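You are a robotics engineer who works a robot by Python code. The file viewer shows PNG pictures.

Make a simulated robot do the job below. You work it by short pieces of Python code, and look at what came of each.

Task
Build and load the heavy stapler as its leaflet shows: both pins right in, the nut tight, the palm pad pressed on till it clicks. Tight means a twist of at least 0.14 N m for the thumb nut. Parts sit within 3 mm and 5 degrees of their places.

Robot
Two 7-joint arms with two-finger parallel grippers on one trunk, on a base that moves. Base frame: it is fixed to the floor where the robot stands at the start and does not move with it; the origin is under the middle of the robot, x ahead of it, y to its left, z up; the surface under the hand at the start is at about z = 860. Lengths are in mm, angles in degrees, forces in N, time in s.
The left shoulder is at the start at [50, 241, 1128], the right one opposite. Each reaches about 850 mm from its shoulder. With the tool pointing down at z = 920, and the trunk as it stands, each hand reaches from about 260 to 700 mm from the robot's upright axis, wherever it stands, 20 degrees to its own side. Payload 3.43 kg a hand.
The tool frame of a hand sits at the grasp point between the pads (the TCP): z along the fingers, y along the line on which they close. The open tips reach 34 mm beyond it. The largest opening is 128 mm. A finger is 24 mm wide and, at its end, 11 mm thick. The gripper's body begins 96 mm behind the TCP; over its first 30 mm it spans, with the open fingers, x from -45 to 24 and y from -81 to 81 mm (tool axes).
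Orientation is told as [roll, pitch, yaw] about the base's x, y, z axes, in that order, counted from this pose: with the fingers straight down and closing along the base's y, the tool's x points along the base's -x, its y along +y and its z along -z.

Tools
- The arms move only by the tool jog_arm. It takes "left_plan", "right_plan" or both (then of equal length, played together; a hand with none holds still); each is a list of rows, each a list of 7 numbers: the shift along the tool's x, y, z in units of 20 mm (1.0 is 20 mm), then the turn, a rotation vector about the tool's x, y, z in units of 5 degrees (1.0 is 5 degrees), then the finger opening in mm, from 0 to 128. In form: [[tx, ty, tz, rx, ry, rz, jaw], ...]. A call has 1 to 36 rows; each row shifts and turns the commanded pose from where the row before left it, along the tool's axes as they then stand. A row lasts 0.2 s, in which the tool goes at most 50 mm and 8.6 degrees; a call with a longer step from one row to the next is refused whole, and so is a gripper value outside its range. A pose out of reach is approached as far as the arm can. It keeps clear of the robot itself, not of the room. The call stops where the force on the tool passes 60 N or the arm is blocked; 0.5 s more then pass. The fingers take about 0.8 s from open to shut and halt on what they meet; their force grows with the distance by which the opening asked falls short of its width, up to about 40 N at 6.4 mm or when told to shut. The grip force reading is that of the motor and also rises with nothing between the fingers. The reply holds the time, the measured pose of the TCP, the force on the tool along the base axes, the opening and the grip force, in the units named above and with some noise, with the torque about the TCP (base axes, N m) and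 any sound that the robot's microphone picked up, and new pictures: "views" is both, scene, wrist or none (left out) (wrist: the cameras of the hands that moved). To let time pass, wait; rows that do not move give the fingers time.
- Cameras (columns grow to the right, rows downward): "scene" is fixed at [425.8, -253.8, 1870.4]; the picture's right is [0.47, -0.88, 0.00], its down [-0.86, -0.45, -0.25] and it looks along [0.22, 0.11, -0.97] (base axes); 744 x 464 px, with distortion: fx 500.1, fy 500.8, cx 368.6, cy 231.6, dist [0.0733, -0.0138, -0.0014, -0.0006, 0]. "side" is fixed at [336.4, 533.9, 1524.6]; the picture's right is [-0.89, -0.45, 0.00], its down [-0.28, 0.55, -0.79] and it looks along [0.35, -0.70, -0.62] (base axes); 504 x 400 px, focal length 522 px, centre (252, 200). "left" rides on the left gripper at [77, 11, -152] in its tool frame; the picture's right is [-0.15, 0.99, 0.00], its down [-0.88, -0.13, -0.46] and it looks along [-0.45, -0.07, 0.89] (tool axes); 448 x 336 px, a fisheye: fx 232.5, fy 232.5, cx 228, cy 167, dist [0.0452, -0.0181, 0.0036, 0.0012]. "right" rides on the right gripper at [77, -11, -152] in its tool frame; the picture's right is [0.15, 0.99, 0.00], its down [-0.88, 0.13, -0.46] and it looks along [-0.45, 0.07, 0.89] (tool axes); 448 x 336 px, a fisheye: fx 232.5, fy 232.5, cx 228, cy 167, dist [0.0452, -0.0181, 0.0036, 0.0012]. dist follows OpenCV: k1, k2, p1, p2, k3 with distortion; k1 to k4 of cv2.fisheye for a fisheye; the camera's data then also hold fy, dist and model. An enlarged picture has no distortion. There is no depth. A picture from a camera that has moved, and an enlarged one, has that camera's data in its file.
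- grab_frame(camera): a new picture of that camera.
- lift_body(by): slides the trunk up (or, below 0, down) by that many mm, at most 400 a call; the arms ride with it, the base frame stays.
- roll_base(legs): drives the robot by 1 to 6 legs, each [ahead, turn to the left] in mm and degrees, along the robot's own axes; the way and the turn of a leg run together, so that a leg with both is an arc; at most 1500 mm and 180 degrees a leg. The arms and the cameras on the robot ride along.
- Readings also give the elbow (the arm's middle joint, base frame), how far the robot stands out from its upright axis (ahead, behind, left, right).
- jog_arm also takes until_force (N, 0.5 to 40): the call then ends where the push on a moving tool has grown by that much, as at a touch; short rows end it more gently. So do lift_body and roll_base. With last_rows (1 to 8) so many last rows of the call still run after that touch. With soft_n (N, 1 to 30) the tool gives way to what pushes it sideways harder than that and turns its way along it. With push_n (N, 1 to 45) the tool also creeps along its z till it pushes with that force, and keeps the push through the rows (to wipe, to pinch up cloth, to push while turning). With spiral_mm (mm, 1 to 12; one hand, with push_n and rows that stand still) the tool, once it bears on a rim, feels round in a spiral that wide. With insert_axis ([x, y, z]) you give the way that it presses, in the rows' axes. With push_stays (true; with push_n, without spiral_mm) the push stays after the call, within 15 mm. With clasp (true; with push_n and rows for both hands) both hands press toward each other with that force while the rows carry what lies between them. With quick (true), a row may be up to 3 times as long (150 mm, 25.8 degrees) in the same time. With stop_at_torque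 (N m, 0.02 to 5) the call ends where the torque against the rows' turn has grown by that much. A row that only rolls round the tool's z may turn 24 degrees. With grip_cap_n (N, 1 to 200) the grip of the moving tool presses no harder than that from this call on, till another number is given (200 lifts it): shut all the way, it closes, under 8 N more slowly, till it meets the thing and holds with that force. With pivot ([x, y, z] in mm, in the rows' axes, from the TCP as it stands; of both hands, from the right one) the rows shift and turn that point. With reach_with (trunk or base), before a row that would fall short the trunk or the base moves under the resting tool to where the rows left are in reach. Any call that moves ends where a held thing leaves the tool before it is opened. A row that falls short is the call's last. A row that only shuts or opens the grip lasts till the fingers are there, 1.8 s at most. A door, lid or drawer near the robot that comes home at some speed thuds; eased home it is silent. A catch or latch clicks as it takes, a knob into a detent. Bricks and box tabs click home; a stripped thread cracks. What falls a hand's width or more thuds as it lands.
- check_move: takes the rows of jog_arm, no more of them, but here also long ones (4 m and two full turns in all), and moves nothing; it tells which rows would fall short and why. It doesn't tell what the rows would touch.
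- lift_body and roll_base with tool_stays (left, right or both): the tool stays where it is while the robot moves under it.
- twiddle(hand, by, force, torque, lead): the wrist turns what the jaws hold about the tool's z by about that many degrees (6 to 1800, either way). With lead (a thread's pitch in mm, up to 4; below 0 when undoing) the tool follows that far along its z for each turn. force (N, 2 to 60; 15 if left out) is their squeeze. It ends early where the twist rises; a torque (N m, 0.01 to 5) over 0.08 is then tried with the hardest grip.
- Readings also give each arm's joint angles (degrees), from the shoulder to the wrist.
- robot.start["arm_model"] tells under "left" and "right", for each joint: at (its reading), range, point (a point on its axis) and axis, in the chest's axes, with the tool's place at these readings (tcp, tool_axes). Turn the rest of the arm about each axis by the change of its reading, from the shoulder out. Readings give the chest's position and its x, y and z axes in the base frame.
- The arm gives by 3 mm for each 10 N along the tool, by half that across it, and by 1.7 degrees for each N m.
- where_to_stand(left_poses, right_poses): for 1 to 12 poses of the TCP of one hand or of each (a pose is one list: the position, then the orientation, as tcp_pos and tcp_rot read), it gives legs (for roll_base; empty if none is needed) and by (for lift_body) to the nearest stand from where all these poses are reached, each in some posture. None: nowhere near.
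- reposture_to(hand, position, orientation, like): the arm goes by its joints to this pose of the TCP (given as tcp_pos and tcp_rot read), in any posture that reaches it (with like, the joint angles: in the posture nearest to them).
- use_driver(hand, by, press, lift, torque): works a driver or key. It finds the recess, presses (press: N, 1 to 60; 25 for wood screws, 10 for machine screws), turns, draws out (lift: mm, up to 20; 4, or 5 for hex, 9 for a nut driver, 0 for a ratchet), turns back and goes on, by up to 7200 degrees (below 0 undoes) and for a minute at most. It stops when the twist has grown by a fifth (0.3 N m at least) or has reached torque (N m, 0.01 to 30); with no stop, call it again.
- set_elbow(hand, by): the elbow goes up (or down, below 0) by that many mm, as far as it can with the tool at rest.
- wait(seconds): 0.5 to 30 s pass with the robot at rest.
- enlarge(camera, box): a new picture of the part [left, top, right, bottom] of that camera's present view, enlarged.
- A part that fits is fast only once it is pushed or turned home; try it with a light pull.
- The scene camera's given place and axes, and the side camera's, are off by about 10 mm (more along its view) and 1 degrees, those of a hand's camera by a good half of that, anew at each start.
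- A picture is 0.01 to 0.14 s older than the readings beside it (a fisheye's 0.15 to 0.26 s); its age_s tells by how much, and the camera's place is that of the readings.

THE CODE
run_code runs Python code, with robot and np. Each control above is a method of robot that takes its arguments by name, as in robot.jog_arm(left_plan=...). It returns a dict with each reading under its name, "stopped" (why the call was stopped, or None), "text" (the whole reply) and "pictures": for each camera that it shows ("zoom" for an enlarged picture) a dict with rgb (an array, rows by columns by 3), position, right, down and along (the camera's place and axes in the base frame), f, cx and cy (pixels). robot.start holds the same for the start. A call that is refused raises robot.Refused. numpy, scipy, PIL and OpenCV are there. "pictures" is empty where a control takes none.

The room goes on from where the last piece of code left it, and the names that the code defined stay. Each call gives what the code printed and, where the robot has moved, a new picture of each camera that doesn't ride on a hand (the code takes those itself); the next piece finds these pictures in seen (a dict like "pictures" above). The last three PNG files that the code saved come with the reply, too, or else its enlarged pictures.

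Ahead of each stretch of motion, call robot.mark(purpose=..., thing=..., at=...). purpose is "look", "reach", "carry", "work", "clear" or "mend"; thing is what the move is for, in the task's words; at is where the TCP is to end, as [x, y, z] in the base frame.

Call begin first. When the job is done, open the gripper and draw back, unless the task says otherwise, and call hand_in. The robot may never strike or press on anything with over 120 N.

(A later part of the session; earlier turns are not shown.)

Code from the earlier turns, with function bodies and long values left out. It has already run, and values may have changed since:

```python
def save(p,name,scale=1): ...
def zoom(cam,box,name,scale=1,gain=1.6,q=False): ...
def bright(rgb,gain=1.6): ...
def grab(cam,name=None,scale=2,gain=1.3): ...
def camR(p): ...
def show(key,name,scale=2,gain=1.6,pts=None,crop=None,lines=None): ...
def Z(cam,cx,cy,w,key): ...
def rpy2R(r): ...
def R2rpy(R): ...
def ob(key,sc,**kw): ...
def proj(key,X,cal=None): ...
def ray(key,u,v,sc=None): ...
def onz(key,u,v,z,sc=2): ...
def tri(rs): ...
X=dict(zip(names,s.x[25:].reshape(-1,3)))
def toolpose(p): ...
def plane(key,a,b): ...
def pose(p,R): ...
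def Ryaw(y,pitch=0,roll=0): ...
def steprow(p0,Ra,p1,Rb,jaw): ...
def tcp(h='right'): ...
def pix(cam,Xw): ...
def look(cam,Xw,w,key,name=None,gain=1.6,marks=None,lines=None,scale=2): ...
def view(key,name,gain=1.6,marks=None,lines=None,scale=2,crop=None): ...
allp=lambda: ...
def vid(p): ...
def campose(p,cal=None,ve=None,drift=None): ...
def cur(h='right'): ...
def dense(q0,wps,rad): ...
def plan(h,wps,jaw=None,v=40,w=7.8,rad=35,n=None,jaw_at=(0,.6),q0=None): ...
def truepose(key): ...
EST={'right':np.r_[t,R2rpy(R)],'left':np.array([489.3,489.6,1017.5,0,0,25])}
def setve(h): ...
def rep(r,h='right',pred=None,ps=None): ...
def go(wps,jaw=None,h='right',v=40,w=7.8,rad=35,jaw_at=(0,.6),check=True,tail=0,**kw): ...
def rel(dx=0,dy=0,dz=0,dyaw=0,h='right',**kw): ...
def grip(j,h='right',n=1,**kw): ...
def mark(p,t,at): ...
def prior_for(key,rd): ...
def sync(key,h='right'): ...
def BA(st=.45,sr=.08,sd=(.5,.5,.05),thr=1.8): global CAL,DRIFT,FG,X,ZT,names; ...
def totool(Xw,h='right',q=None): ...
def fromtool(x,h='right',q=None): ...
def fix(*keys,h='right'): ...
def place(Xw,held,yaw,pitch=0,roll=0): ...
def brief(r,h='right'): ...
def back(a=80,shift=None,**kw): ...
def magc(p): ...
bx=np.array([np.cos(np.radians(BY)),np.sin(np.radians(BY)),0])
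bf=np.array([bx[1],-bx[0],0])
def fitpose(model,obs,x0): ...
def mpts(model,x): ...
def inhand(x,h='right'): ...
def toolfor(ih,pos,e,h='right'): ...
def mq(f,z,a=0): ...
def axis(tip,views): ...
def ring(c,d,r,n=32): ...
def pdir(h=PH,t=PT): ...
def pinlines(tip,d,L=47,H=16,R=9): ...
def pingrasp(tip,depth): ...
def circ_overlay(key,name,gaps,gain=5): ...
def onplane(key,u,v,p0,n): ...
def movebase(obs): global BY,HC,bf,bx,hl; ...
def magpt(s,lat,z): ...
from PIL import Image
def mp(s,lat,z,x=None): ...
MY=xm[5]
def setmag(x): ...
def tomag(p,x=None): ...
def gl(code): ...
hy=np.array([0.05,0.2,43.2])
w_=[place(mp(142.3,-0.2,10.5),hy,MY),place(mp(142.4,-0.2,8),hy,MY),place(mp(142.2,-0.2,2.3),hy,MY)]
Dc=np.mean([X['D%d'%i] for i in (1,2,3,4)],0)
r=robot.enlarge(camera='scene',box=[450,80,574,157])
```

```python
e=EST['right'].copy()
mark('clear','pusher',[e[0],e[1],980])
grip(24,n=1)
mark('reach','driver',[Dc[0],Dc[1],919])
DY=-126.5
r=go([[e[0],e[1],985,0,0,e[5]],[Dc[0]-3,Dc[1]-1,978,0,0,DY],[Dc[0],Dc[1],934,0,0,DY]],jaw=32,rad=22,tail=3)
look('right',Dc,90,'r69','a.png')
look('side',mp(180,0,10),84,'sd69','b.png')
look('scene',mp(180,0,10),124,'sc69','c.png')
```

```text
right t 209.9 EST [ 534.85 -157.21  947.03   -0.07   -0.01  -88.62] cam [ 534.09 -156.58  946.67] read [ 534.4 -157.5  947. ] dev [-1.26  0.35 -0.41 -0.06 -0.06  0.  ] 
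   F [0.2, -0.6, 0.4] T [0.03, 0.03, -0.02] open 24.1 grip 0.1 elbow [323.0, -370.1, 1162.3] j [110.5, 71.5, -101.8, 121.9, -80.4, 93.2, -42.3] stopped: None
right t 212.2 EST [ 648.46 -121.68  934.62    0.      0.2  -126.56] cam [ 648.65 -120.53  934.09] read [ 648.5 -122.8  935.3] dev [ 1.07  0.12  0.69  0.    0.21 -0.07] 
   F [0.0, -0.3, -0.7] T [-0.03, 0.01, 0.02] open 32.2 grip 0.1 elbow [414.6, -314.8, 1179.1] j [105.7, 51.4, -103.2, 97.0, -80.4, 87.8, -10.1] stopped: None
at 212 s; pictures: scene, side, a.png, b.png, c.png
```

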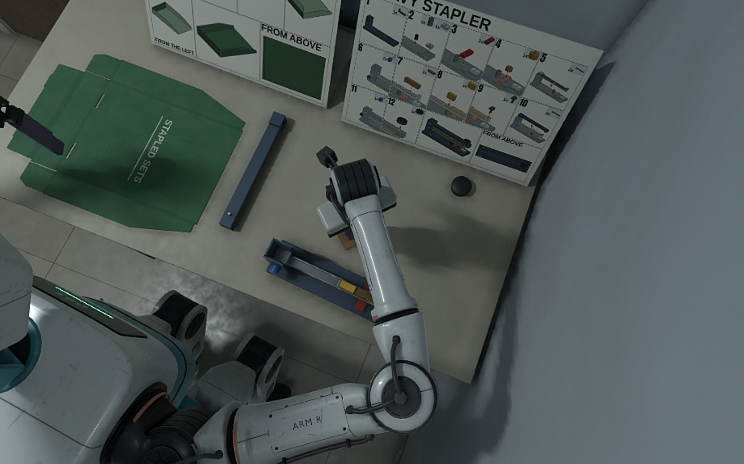

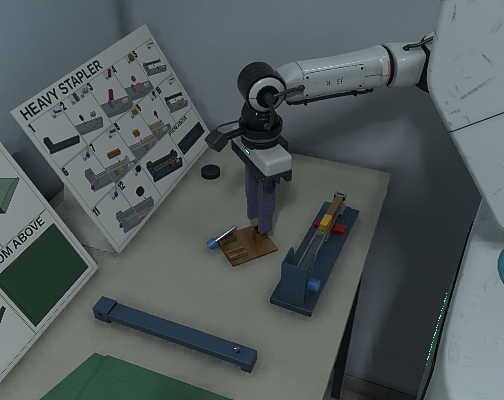

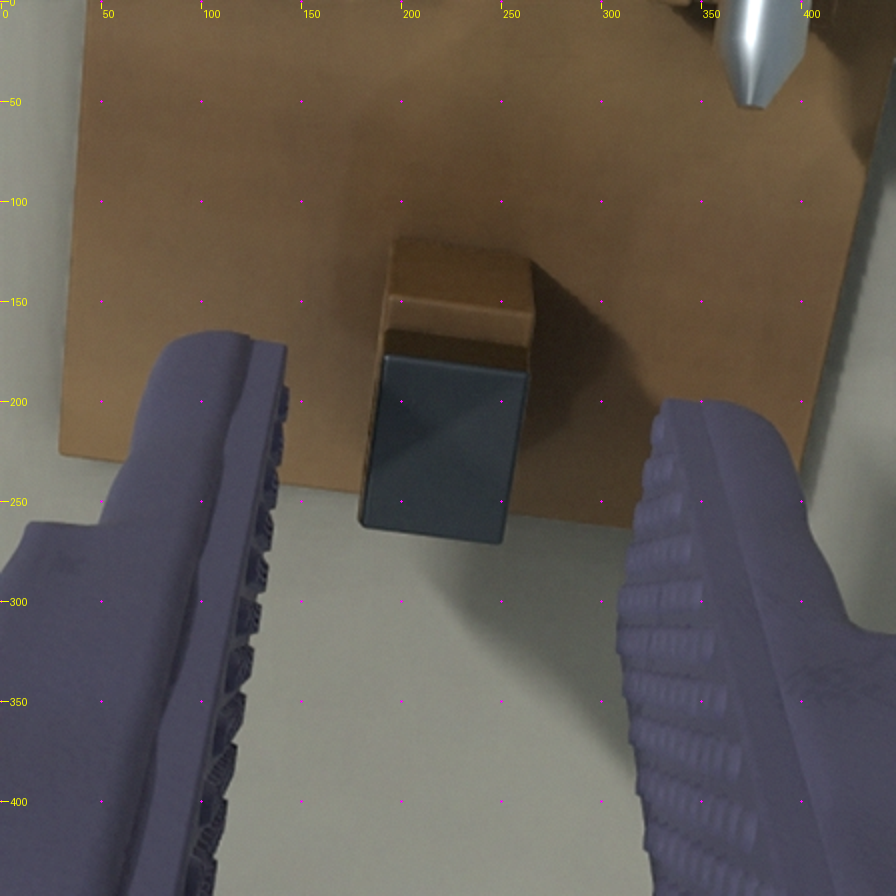

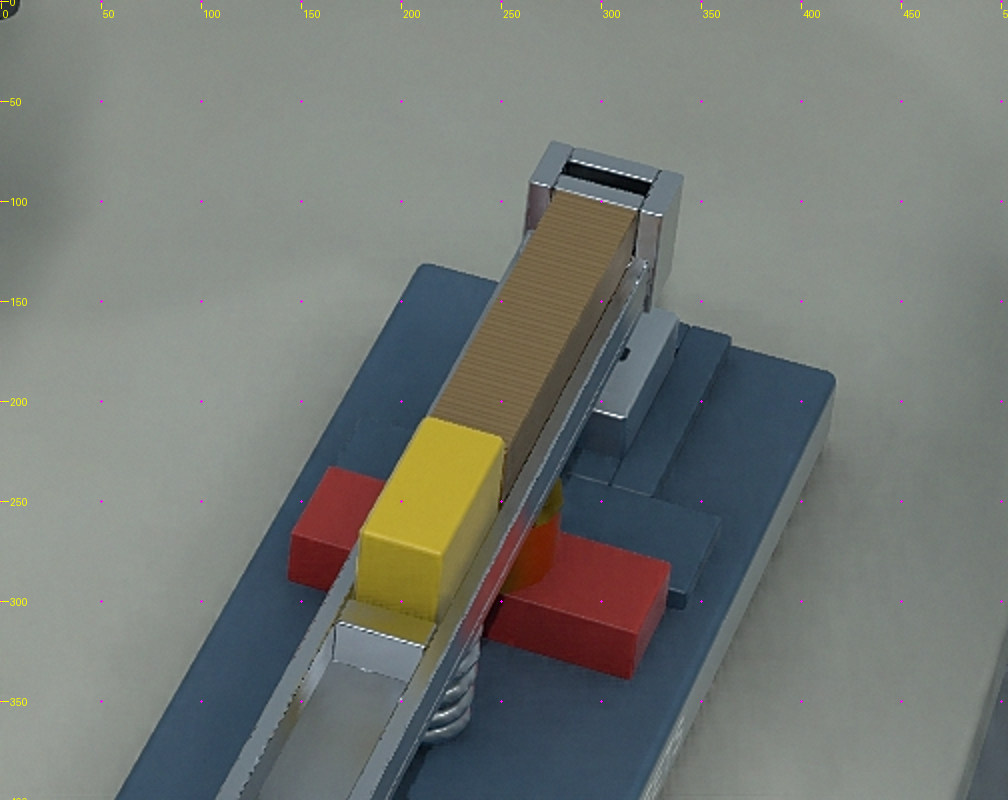

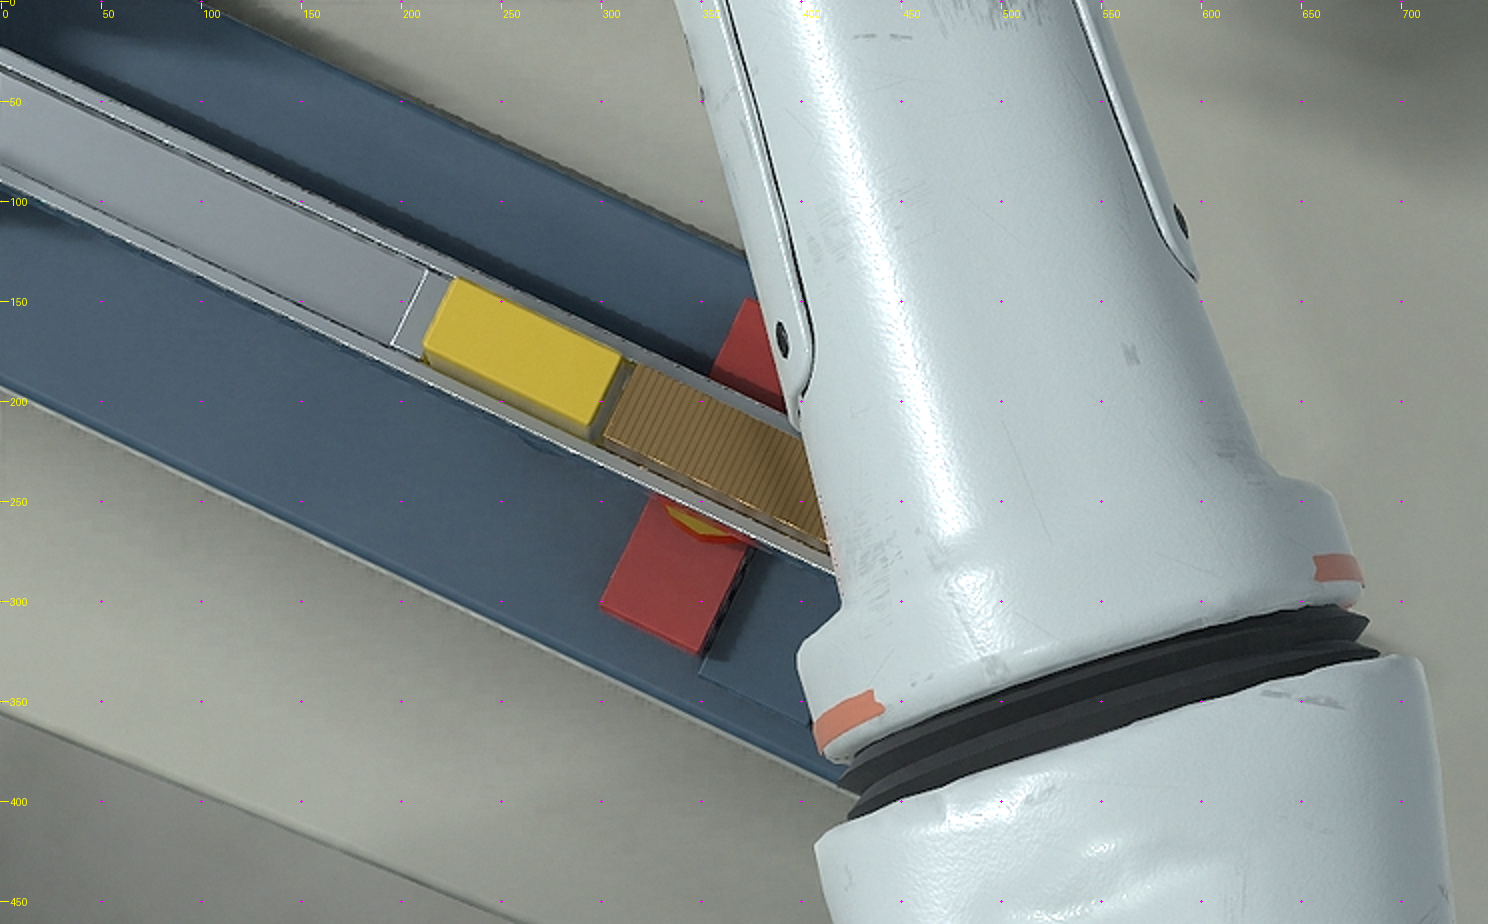

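```python
ob('r69',2,D1=(385,354),D4=(529,371),D3=(502,545),D2=(361,526))
for n,(u,v) in dict(D1=(385,354),D4=(529,371),D3=(502,545),D2=(361,526)).items(): print(n,onz('r69',u,v,890.8)-X[n])
print(proj('r69',X['p2t'])*2)
fix('r69')
r=go([[Dc[0],Dc[1],919.2,0,0,DY]],v=5,until_force=3,tail=1)
look('right',Dc,90,'r70','a.png')
```

```text
D1 [-0.02  1.02  0.1 ]
D4 [0.01 1.16 0.19]
D3 [ 0.14  0.59 -0.09]
D2 [-0.28  0.75 -0.07]
[756.72 111.31]
fix [ 0.03 -0.86 -0.02 -0.01 -0.01 -0.02] res 1.425727172142615
EST [ 648.49 -122.54  934.6     0.01    0.19 -126.59]
right t 213.6 EST [ 647.21 -121.47  918.42   -0.01    0.12 -126.54] cam [ 647.44 -120.61  917.86] read [ 646.2 -121.5  916.9] dev [-0.69  0.73 -1.82 -0.02  0.22 -0.08] 
   F [-0.4, -0.3, -0.7] T [-0.02, 0.03, 0.0] open 32.2 grip 0.1 elbow [416.1, -315.3, 1168.6] j [104.0, 51.7, -103.8, 98.0, -81.8, 85.9, -9.5] stopped: None
at 214 s; pictures: scene, side, a.png
```

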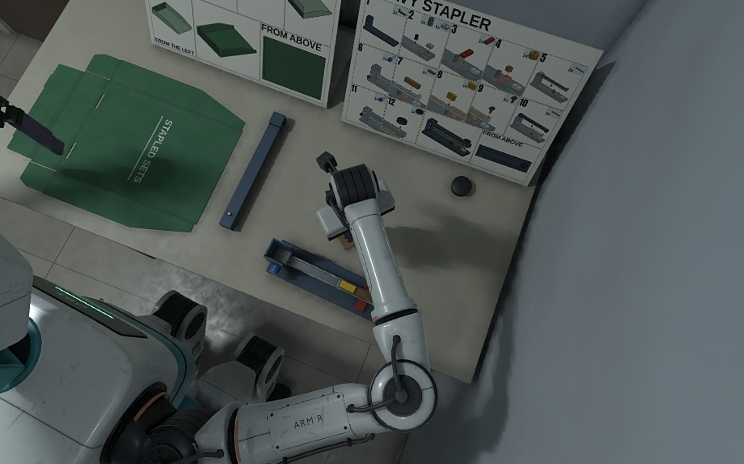

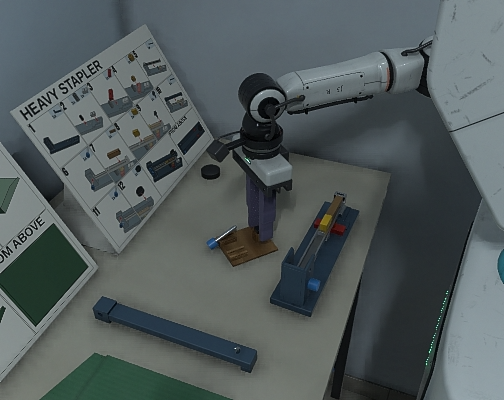

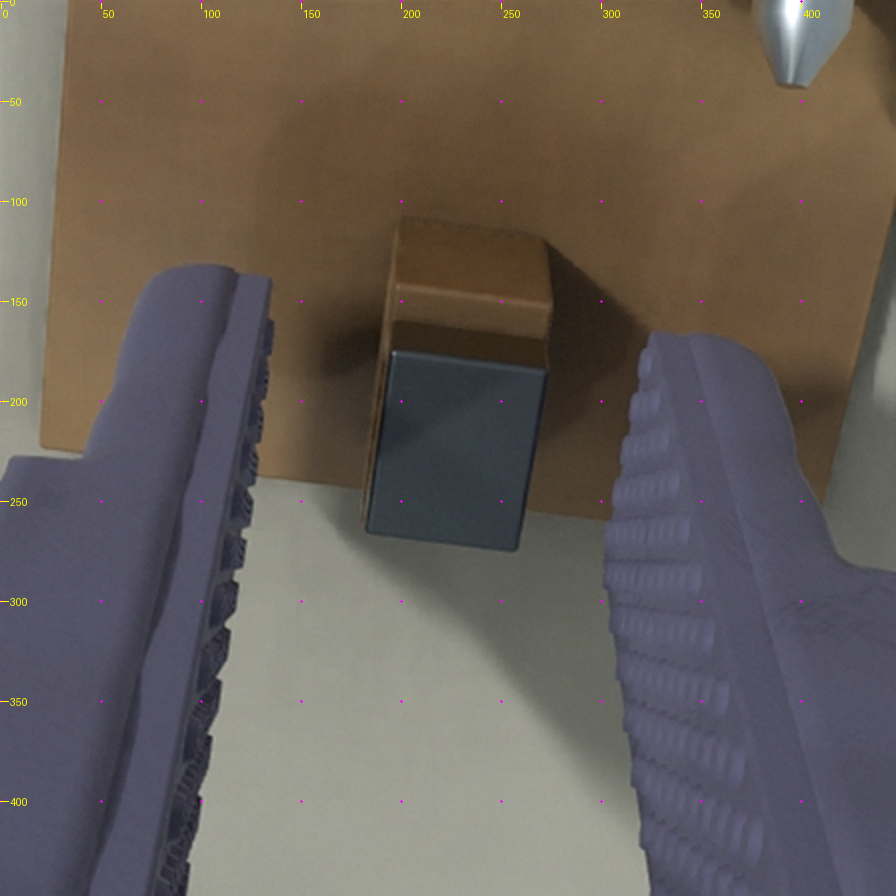

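```python
ob('r70',2,D1=(391,349),D4=(547,368),D3=(517,552),D2=(365,532))
fix('r70')
look('side',Dc,84,'sd70','a.png',marks=[fromtool([sx,sy,34]) for sx in(-12,12) for sy in (-16,16)])
print(totool(Dc))
print('holder',tri([ray('sd68d',456,490,2),ray('r70',396,281,2)]),tri([ray('sd68d',415,437,2),ray('r70',553,303,2)]))
print('headbottom',tri([ray('sd68d',474,480,2),ray('r70',394,319,2)]),tri([ray('sd68d',474,444,2),ray('r70',391,349,2)]))
```

```text
fix [-0.72 -0.07 -0.13  0.    0.   -0.03] res 1.8427867121207555
EST [ 646.49 -121.54  918.3    -0.02    0.12 -126.57]
[ 0.35  0.97 27.53]
holder [ 649.04 -107.87  883.01] [ 660.26 -116.4   882.6 ]
headbottom [ 647.32 -110.72  883.48] [ 647.25 -110.6   890.95]
at 214 s; pictures: a.png
```

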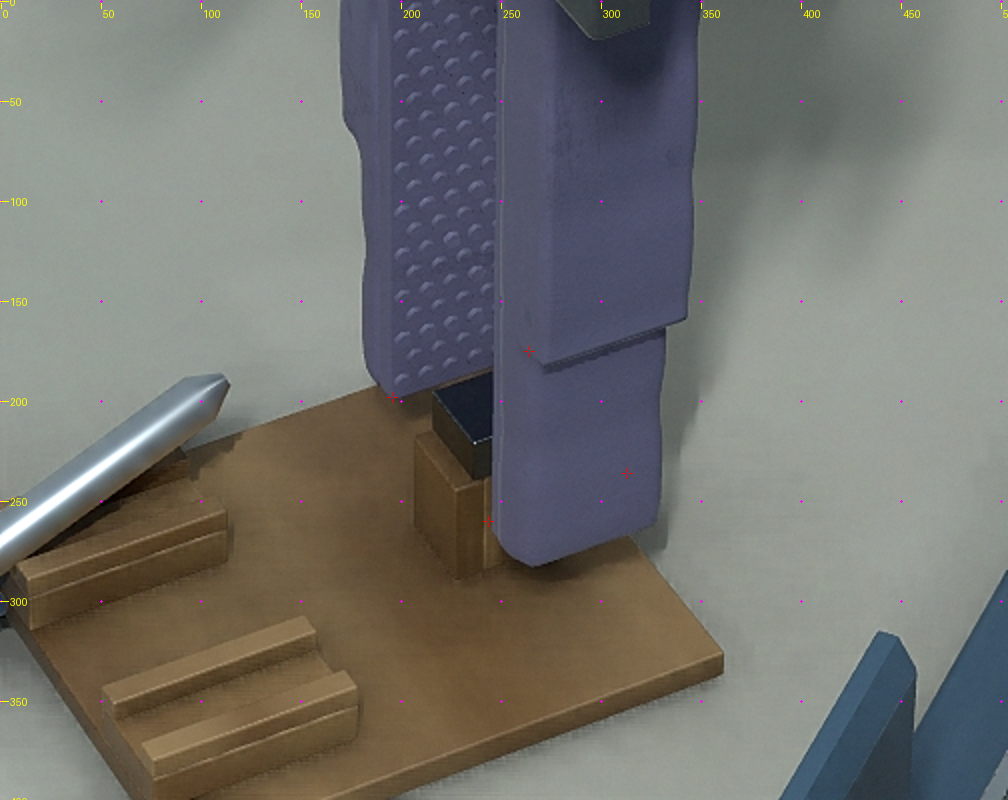

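```python
r=go([[Dc[0]+0.3,Dc[1]-0.3,919.2,0,0,DY]],jaw=0,jaw_at=(0,),tail=5,grip_cap_n=16)
look('right',Dc,90,'r71','a.png')
look('side',Dc,84,'sd71','b.png',marks=[fromtool([sx,sy,34]) for sx in(-12,12) for sy in (-7,7)])
```

```text
right t 215.1 EST [ 647.82 -121.67  918.86    0.21   -0.02 -126.53] cam [ 648.06 -120.    918.13] read [ 647.6 -121.6  918.2] dev [ 0.02  1.28 -1.03  0.44 -0.05 -0.07] 
   F [0.2, -0.3, 0.3] T [0.0, -0.02, -0.01] open 13.3 grip 15.9 elbow [417.2, -316.9, 1174.6] j [104.1, 51.4, -103.9, 97.9, -82.1, 86.1, -9.2] stopped: None
at 215 s; pictures: scene, side, a.png, b.png
```

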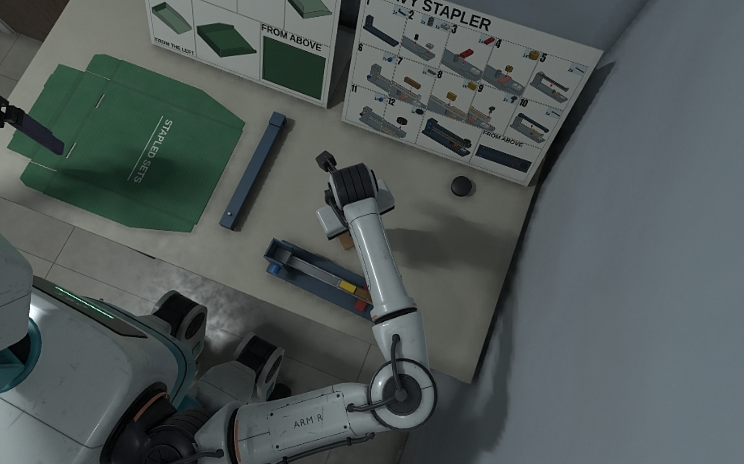

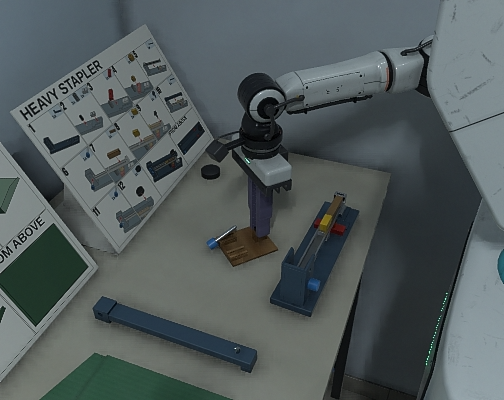

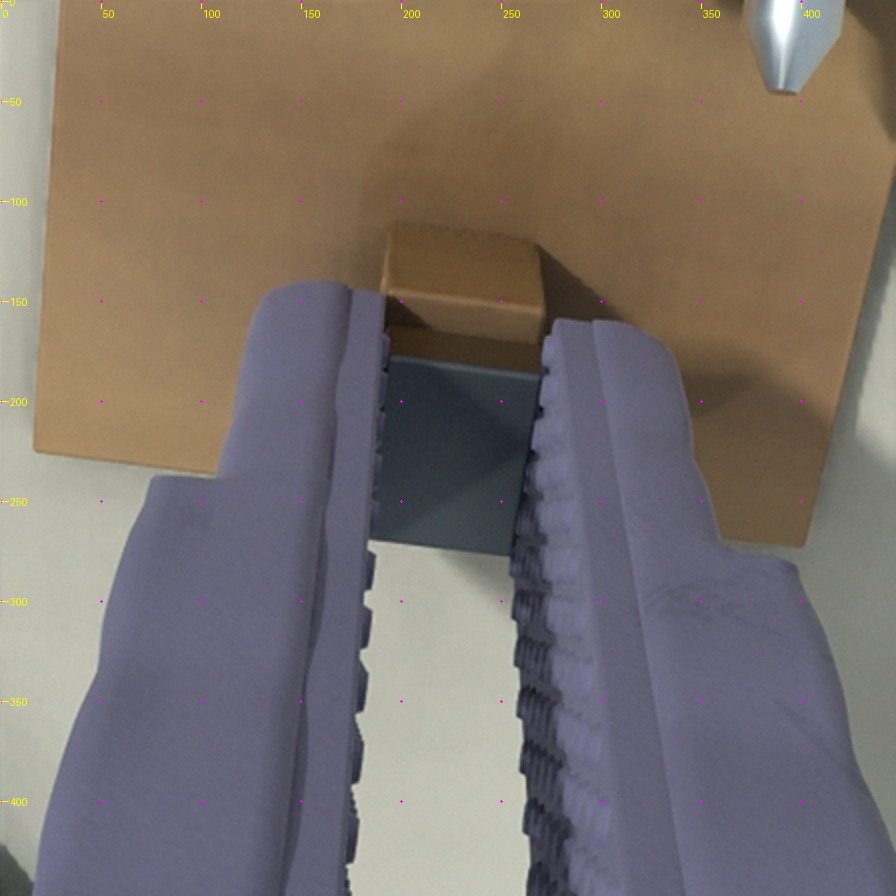

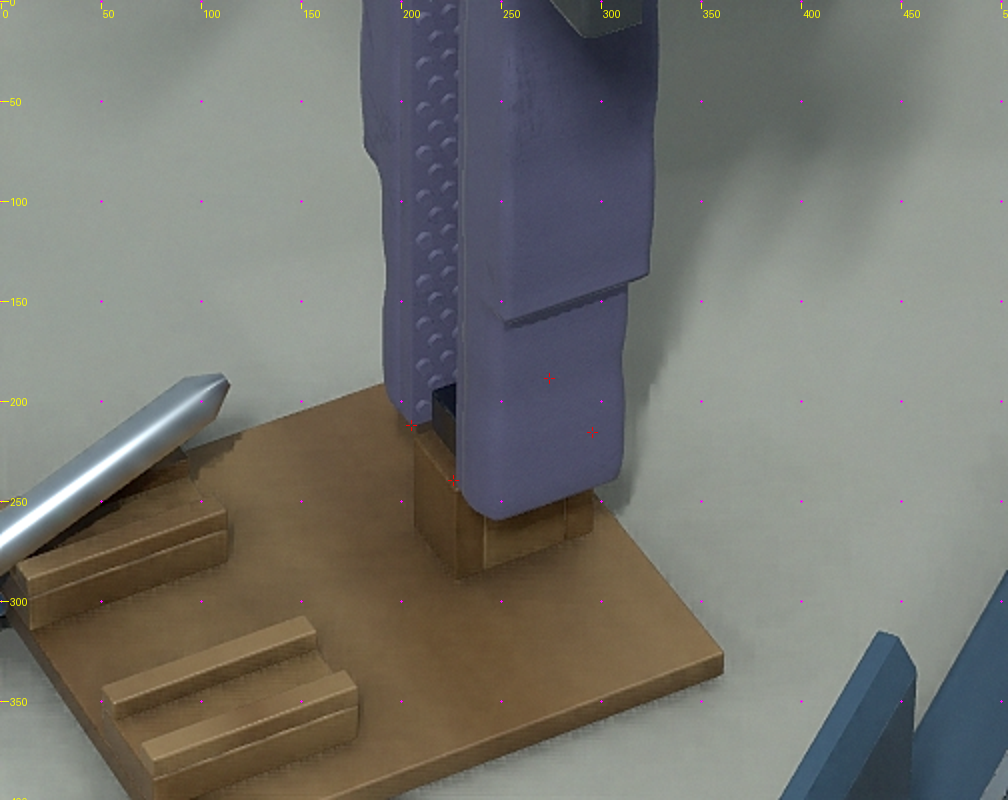

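```python
print([totool(onz('r71',*p,890.8)) for p in [(388,357),(541,376),(511,556),(371,539)]])
hd=np.array([0,0,55.])
DY2=MY-90-0.15
tgt=place(mp(228.1,-0.7,19.5+4.5),hd,DY2)
mark('carry','driver',[tgt[0],tgt[1],957])
r=rel(0,0,23,v=5,until_force=4)
if not r['stopped']:
    e=EST['right']
    r=go([[e[0],e[1],995,0,0,e[5]],[tgt[0]+5,tgt[1]+5,1008,0,0,DY2],[tgt[0],tgt[1],tgt[2]+8,0,0,DY2],list(tgt)],rad=28,tail=3)
look('right',fromtool([0,0,50]),90,'r72','a.png')
look('side',mp(215,0,25),84,'sd72','b.png')
look('scene',Dc,124,'sc72','c.png')
```

```text
[array([ 8.19, -6.75, 28.04]), array([ 8.38,  6.62, 28.09]), array([-9.19,  6.84, 28.09]), array([-9.34, -5.89, 28.05])]
right t 216.9 EST [ 647.44 -121.41  941.55    0.33   -0.03 -126.55] cam [ 647.86 -120.91  941.57] read [ 646.3 -121.4  940.9] dev [-0.73  0.51 -0.63  0.2  -0.01 -0.04] 
   F [-0.7, 0.5, -1.2] T [0.0, -0.01, 0.01] open 13.2 grip 15.5 elbow [418.7, -314.0, 1180.3] j [106.1, 51.4, -102.5, 97.4, -80.5, 89.0, -9.5] stopped: None
right t 219.6 EST [ 539.08 -244.5   981.88    0.07   -0.18 -178.47] cam [ 540.26 -244.53  982.55] read [ 538.3 -244.5  981.6] dev [ 1.96 -0.18  1.86  0.08 -0.19  0.33] 
   F [-0.8, 0.3, 0.0] T [0.01, 0.02, -0.04] open 13.2 grip 15.4 elbow [279.4, -386.9, 1152.7] j [116.7, 79.9, -101.9, 112.5, -80.2, 101.7, 30.6] stopped: None
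at 220 s; pictures: scene, side, a.png, b.png, c.png
```

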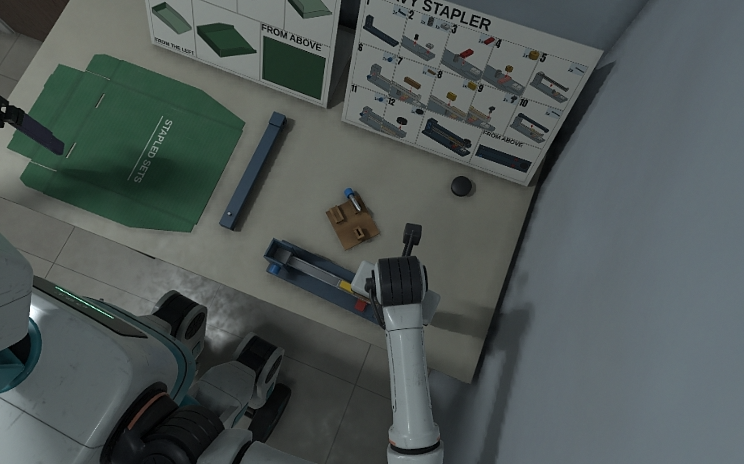

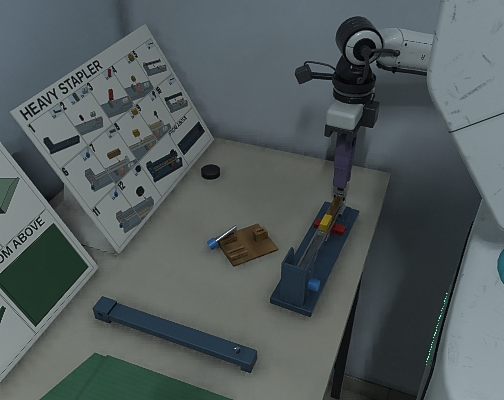

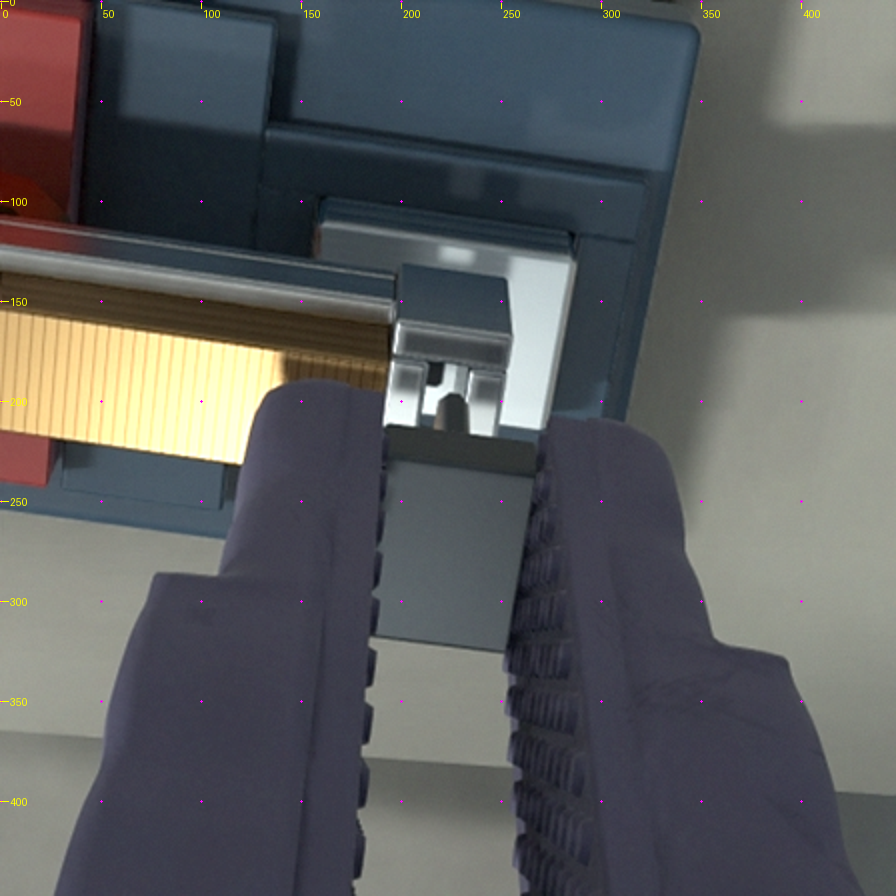

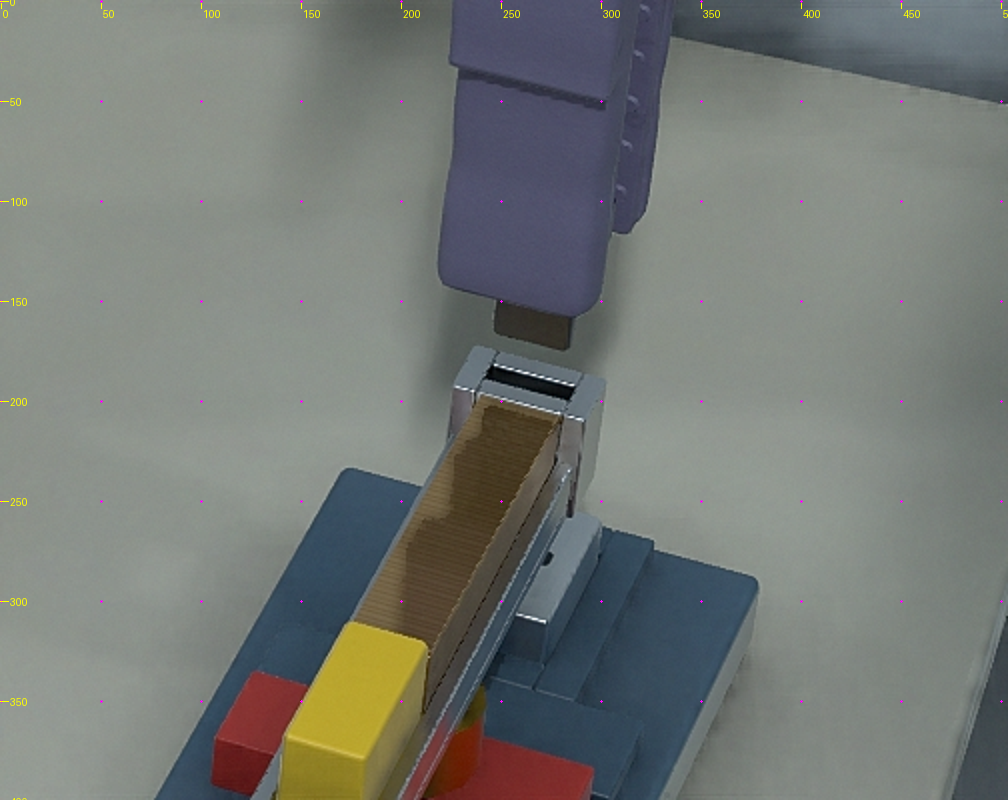

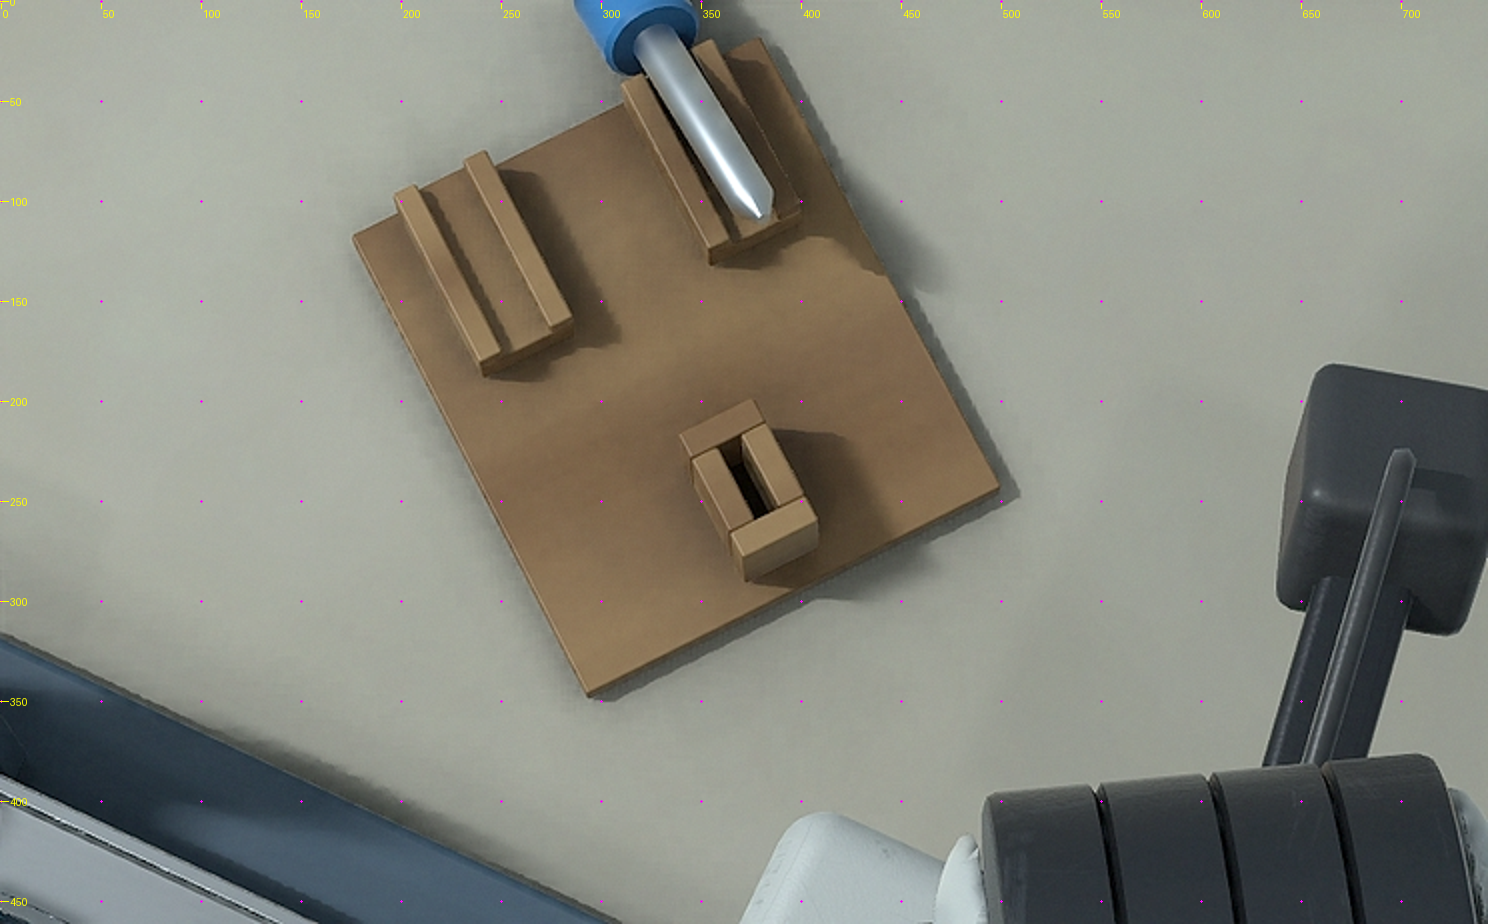

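```python
T_={}
for n,a,b in [('blade',(493,334),(440,393)),('N4',(455,385),(396,319)),('N1',(477,346),(512,333)),('slotR',(485,379),(425,361)),('slotF',(493,364),(469,367))]:
    p=tri([ray('sd72',*a,2),ray('r72',*b,2)]); T_[n]=p; print(n,tomag(p),totool(p))
zb=T_['blade'][2]; zs_=T_['slotR'][2]
bl=[onz('sd72',493,334,zb),onz('sd72',566,352,zb),onz('r72',440,393,zb),onz('r72',467,396,zb)]
sl=[onz('sd72',485,379,zs_),onz('sd72',568,402,zs_),onz('r72',425,361,zs_),onz('r72',469,367,zs_)]
for p in bl+sl: print(tomag(p))
```

```text
blade [226.84   6.29  28.03] [ 5.49 -1.5  52.76]
N4 [221.87  10.47  20.14] [ 9.54 -6.5  60.7 ]
N1 [233.59  10.6   19.75] [ 9.63  5.22 61.15]
slotR [225.35   6.61  20.08] [ 5.67 -3.03 60.71]
slotF [229.81   6.66  19.98] [ 5.7   1.43 60.84]
[227.06   6.1   28.03]
[227.35  -5.69  27.78]
[226.72   6.52  28.03]
[229.37   6.61  28.05]
[225.67   6.33  20.08]
[225.43  -7.32  19.79]
[225.18   6.97  20.09]
[229.65   7.01  20.11]
at 220 s; pictures: none, as the robot has not moved
```

```python
e=EST['right'].copy()
d1=bf*0.1+bx*(-0.9); d2=bf*0.4+bx*(-0.9)
r=go([[e[0]+d1[0],e[1]+d1[1],e[2]-6,0,0,DY2],[e[0]+d2[0],e[1]+d2[1],e[2]-24.8,0,0,DY2]],v=3,rad=1,until_force=3,tail=2)
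print(EST['right']-e)
look('right',fromtool([0,0,40]),90,'r73','a.png')
look('side',mp(215,0,25),84,'sd73','b.png')
```

```text
right t 222.2 EST [ 538.06 -244.75  956.72    0.08   -0.13 -178.84] cam [ 538.07 -244.39  956.29] read [ 537.9 -244.9  956.7] dev [-0.2   0.28 -0.59  0.12 -0.2  -0.1 ] 
   F [0.5, 0.9, 0.3] T [-0.02, -0.01, -0.01] open 13.2 grip 15.3 elbow [275.3, -384.2, 1147.6] j [113.7, 81.1, -103.1, 114.1, -82.5, 98.2, 31.0] stopped: None
[ -1.02  -0.25 -25.17   0.01   0.05  -0.37]
at 222 s; pictures: scene, side, a.png, b.png
```

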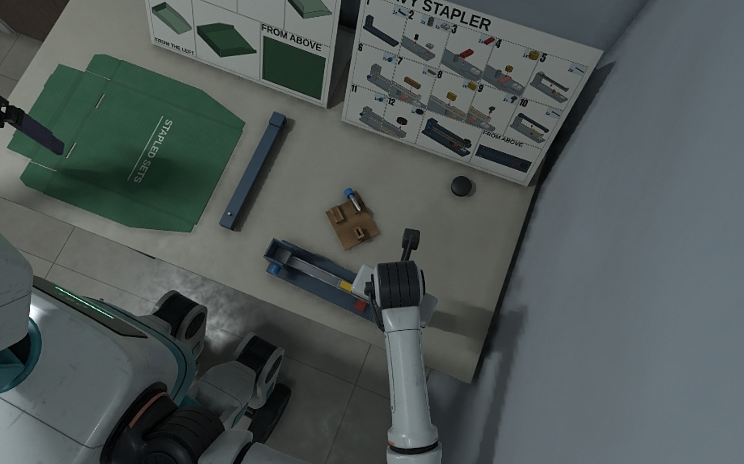

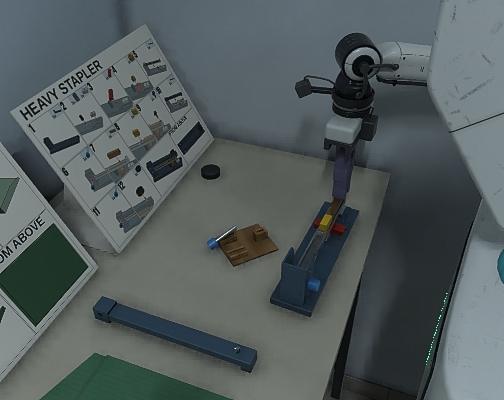

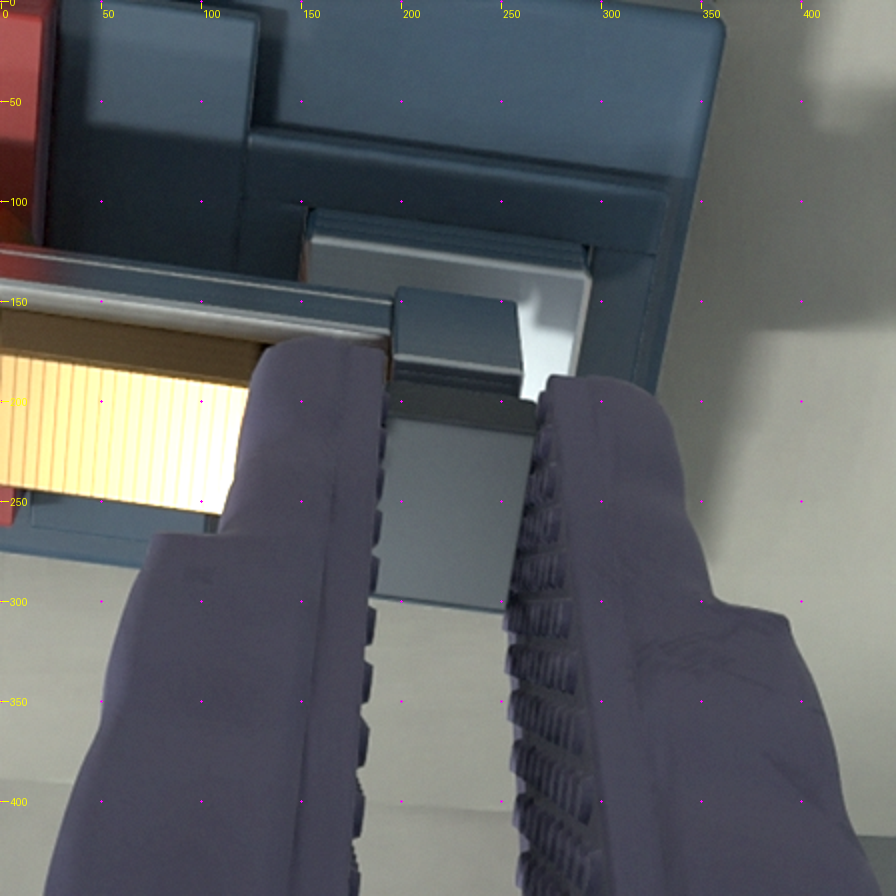

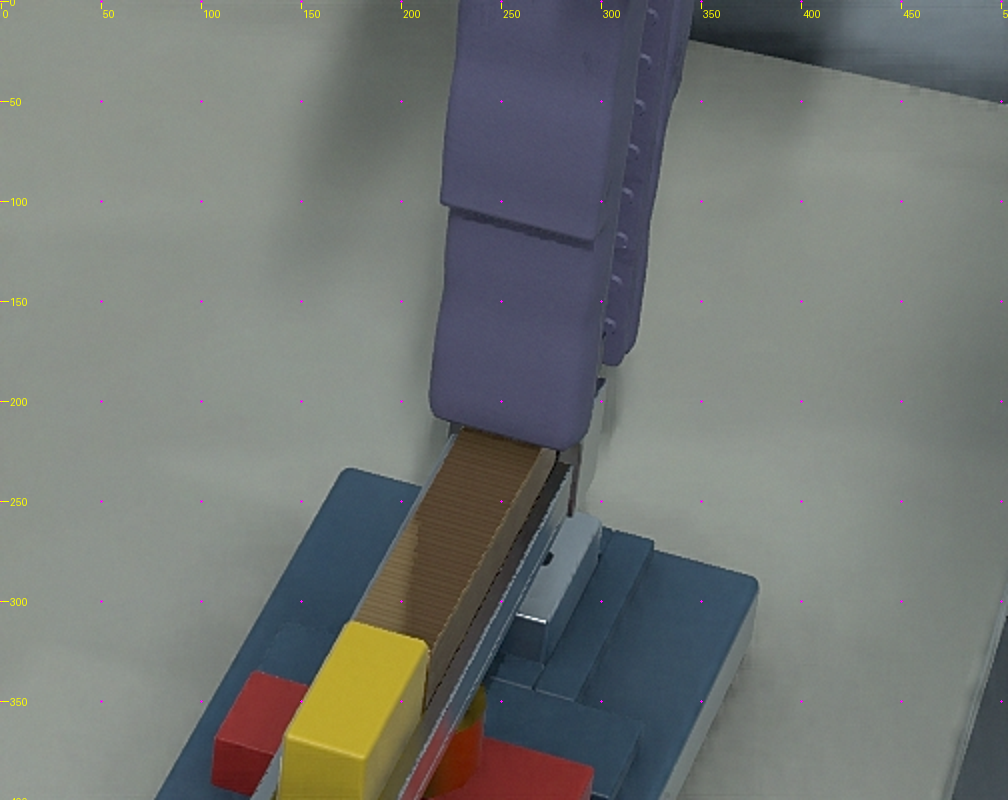

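```python
Vc=np.mean([X['V%d'%i] for i in (1,2,3,4)],0)
look('scene',(Vc+X['lstud'])/2-[10,0,0],220,'sc73','a.png')
look('side',X['lstud'],84,'sd73n','b.png')
look('side',Vc,84,'sd73h','c.png')
```

```text
at 222 s; pictures: a.png, b.png, c.png
```

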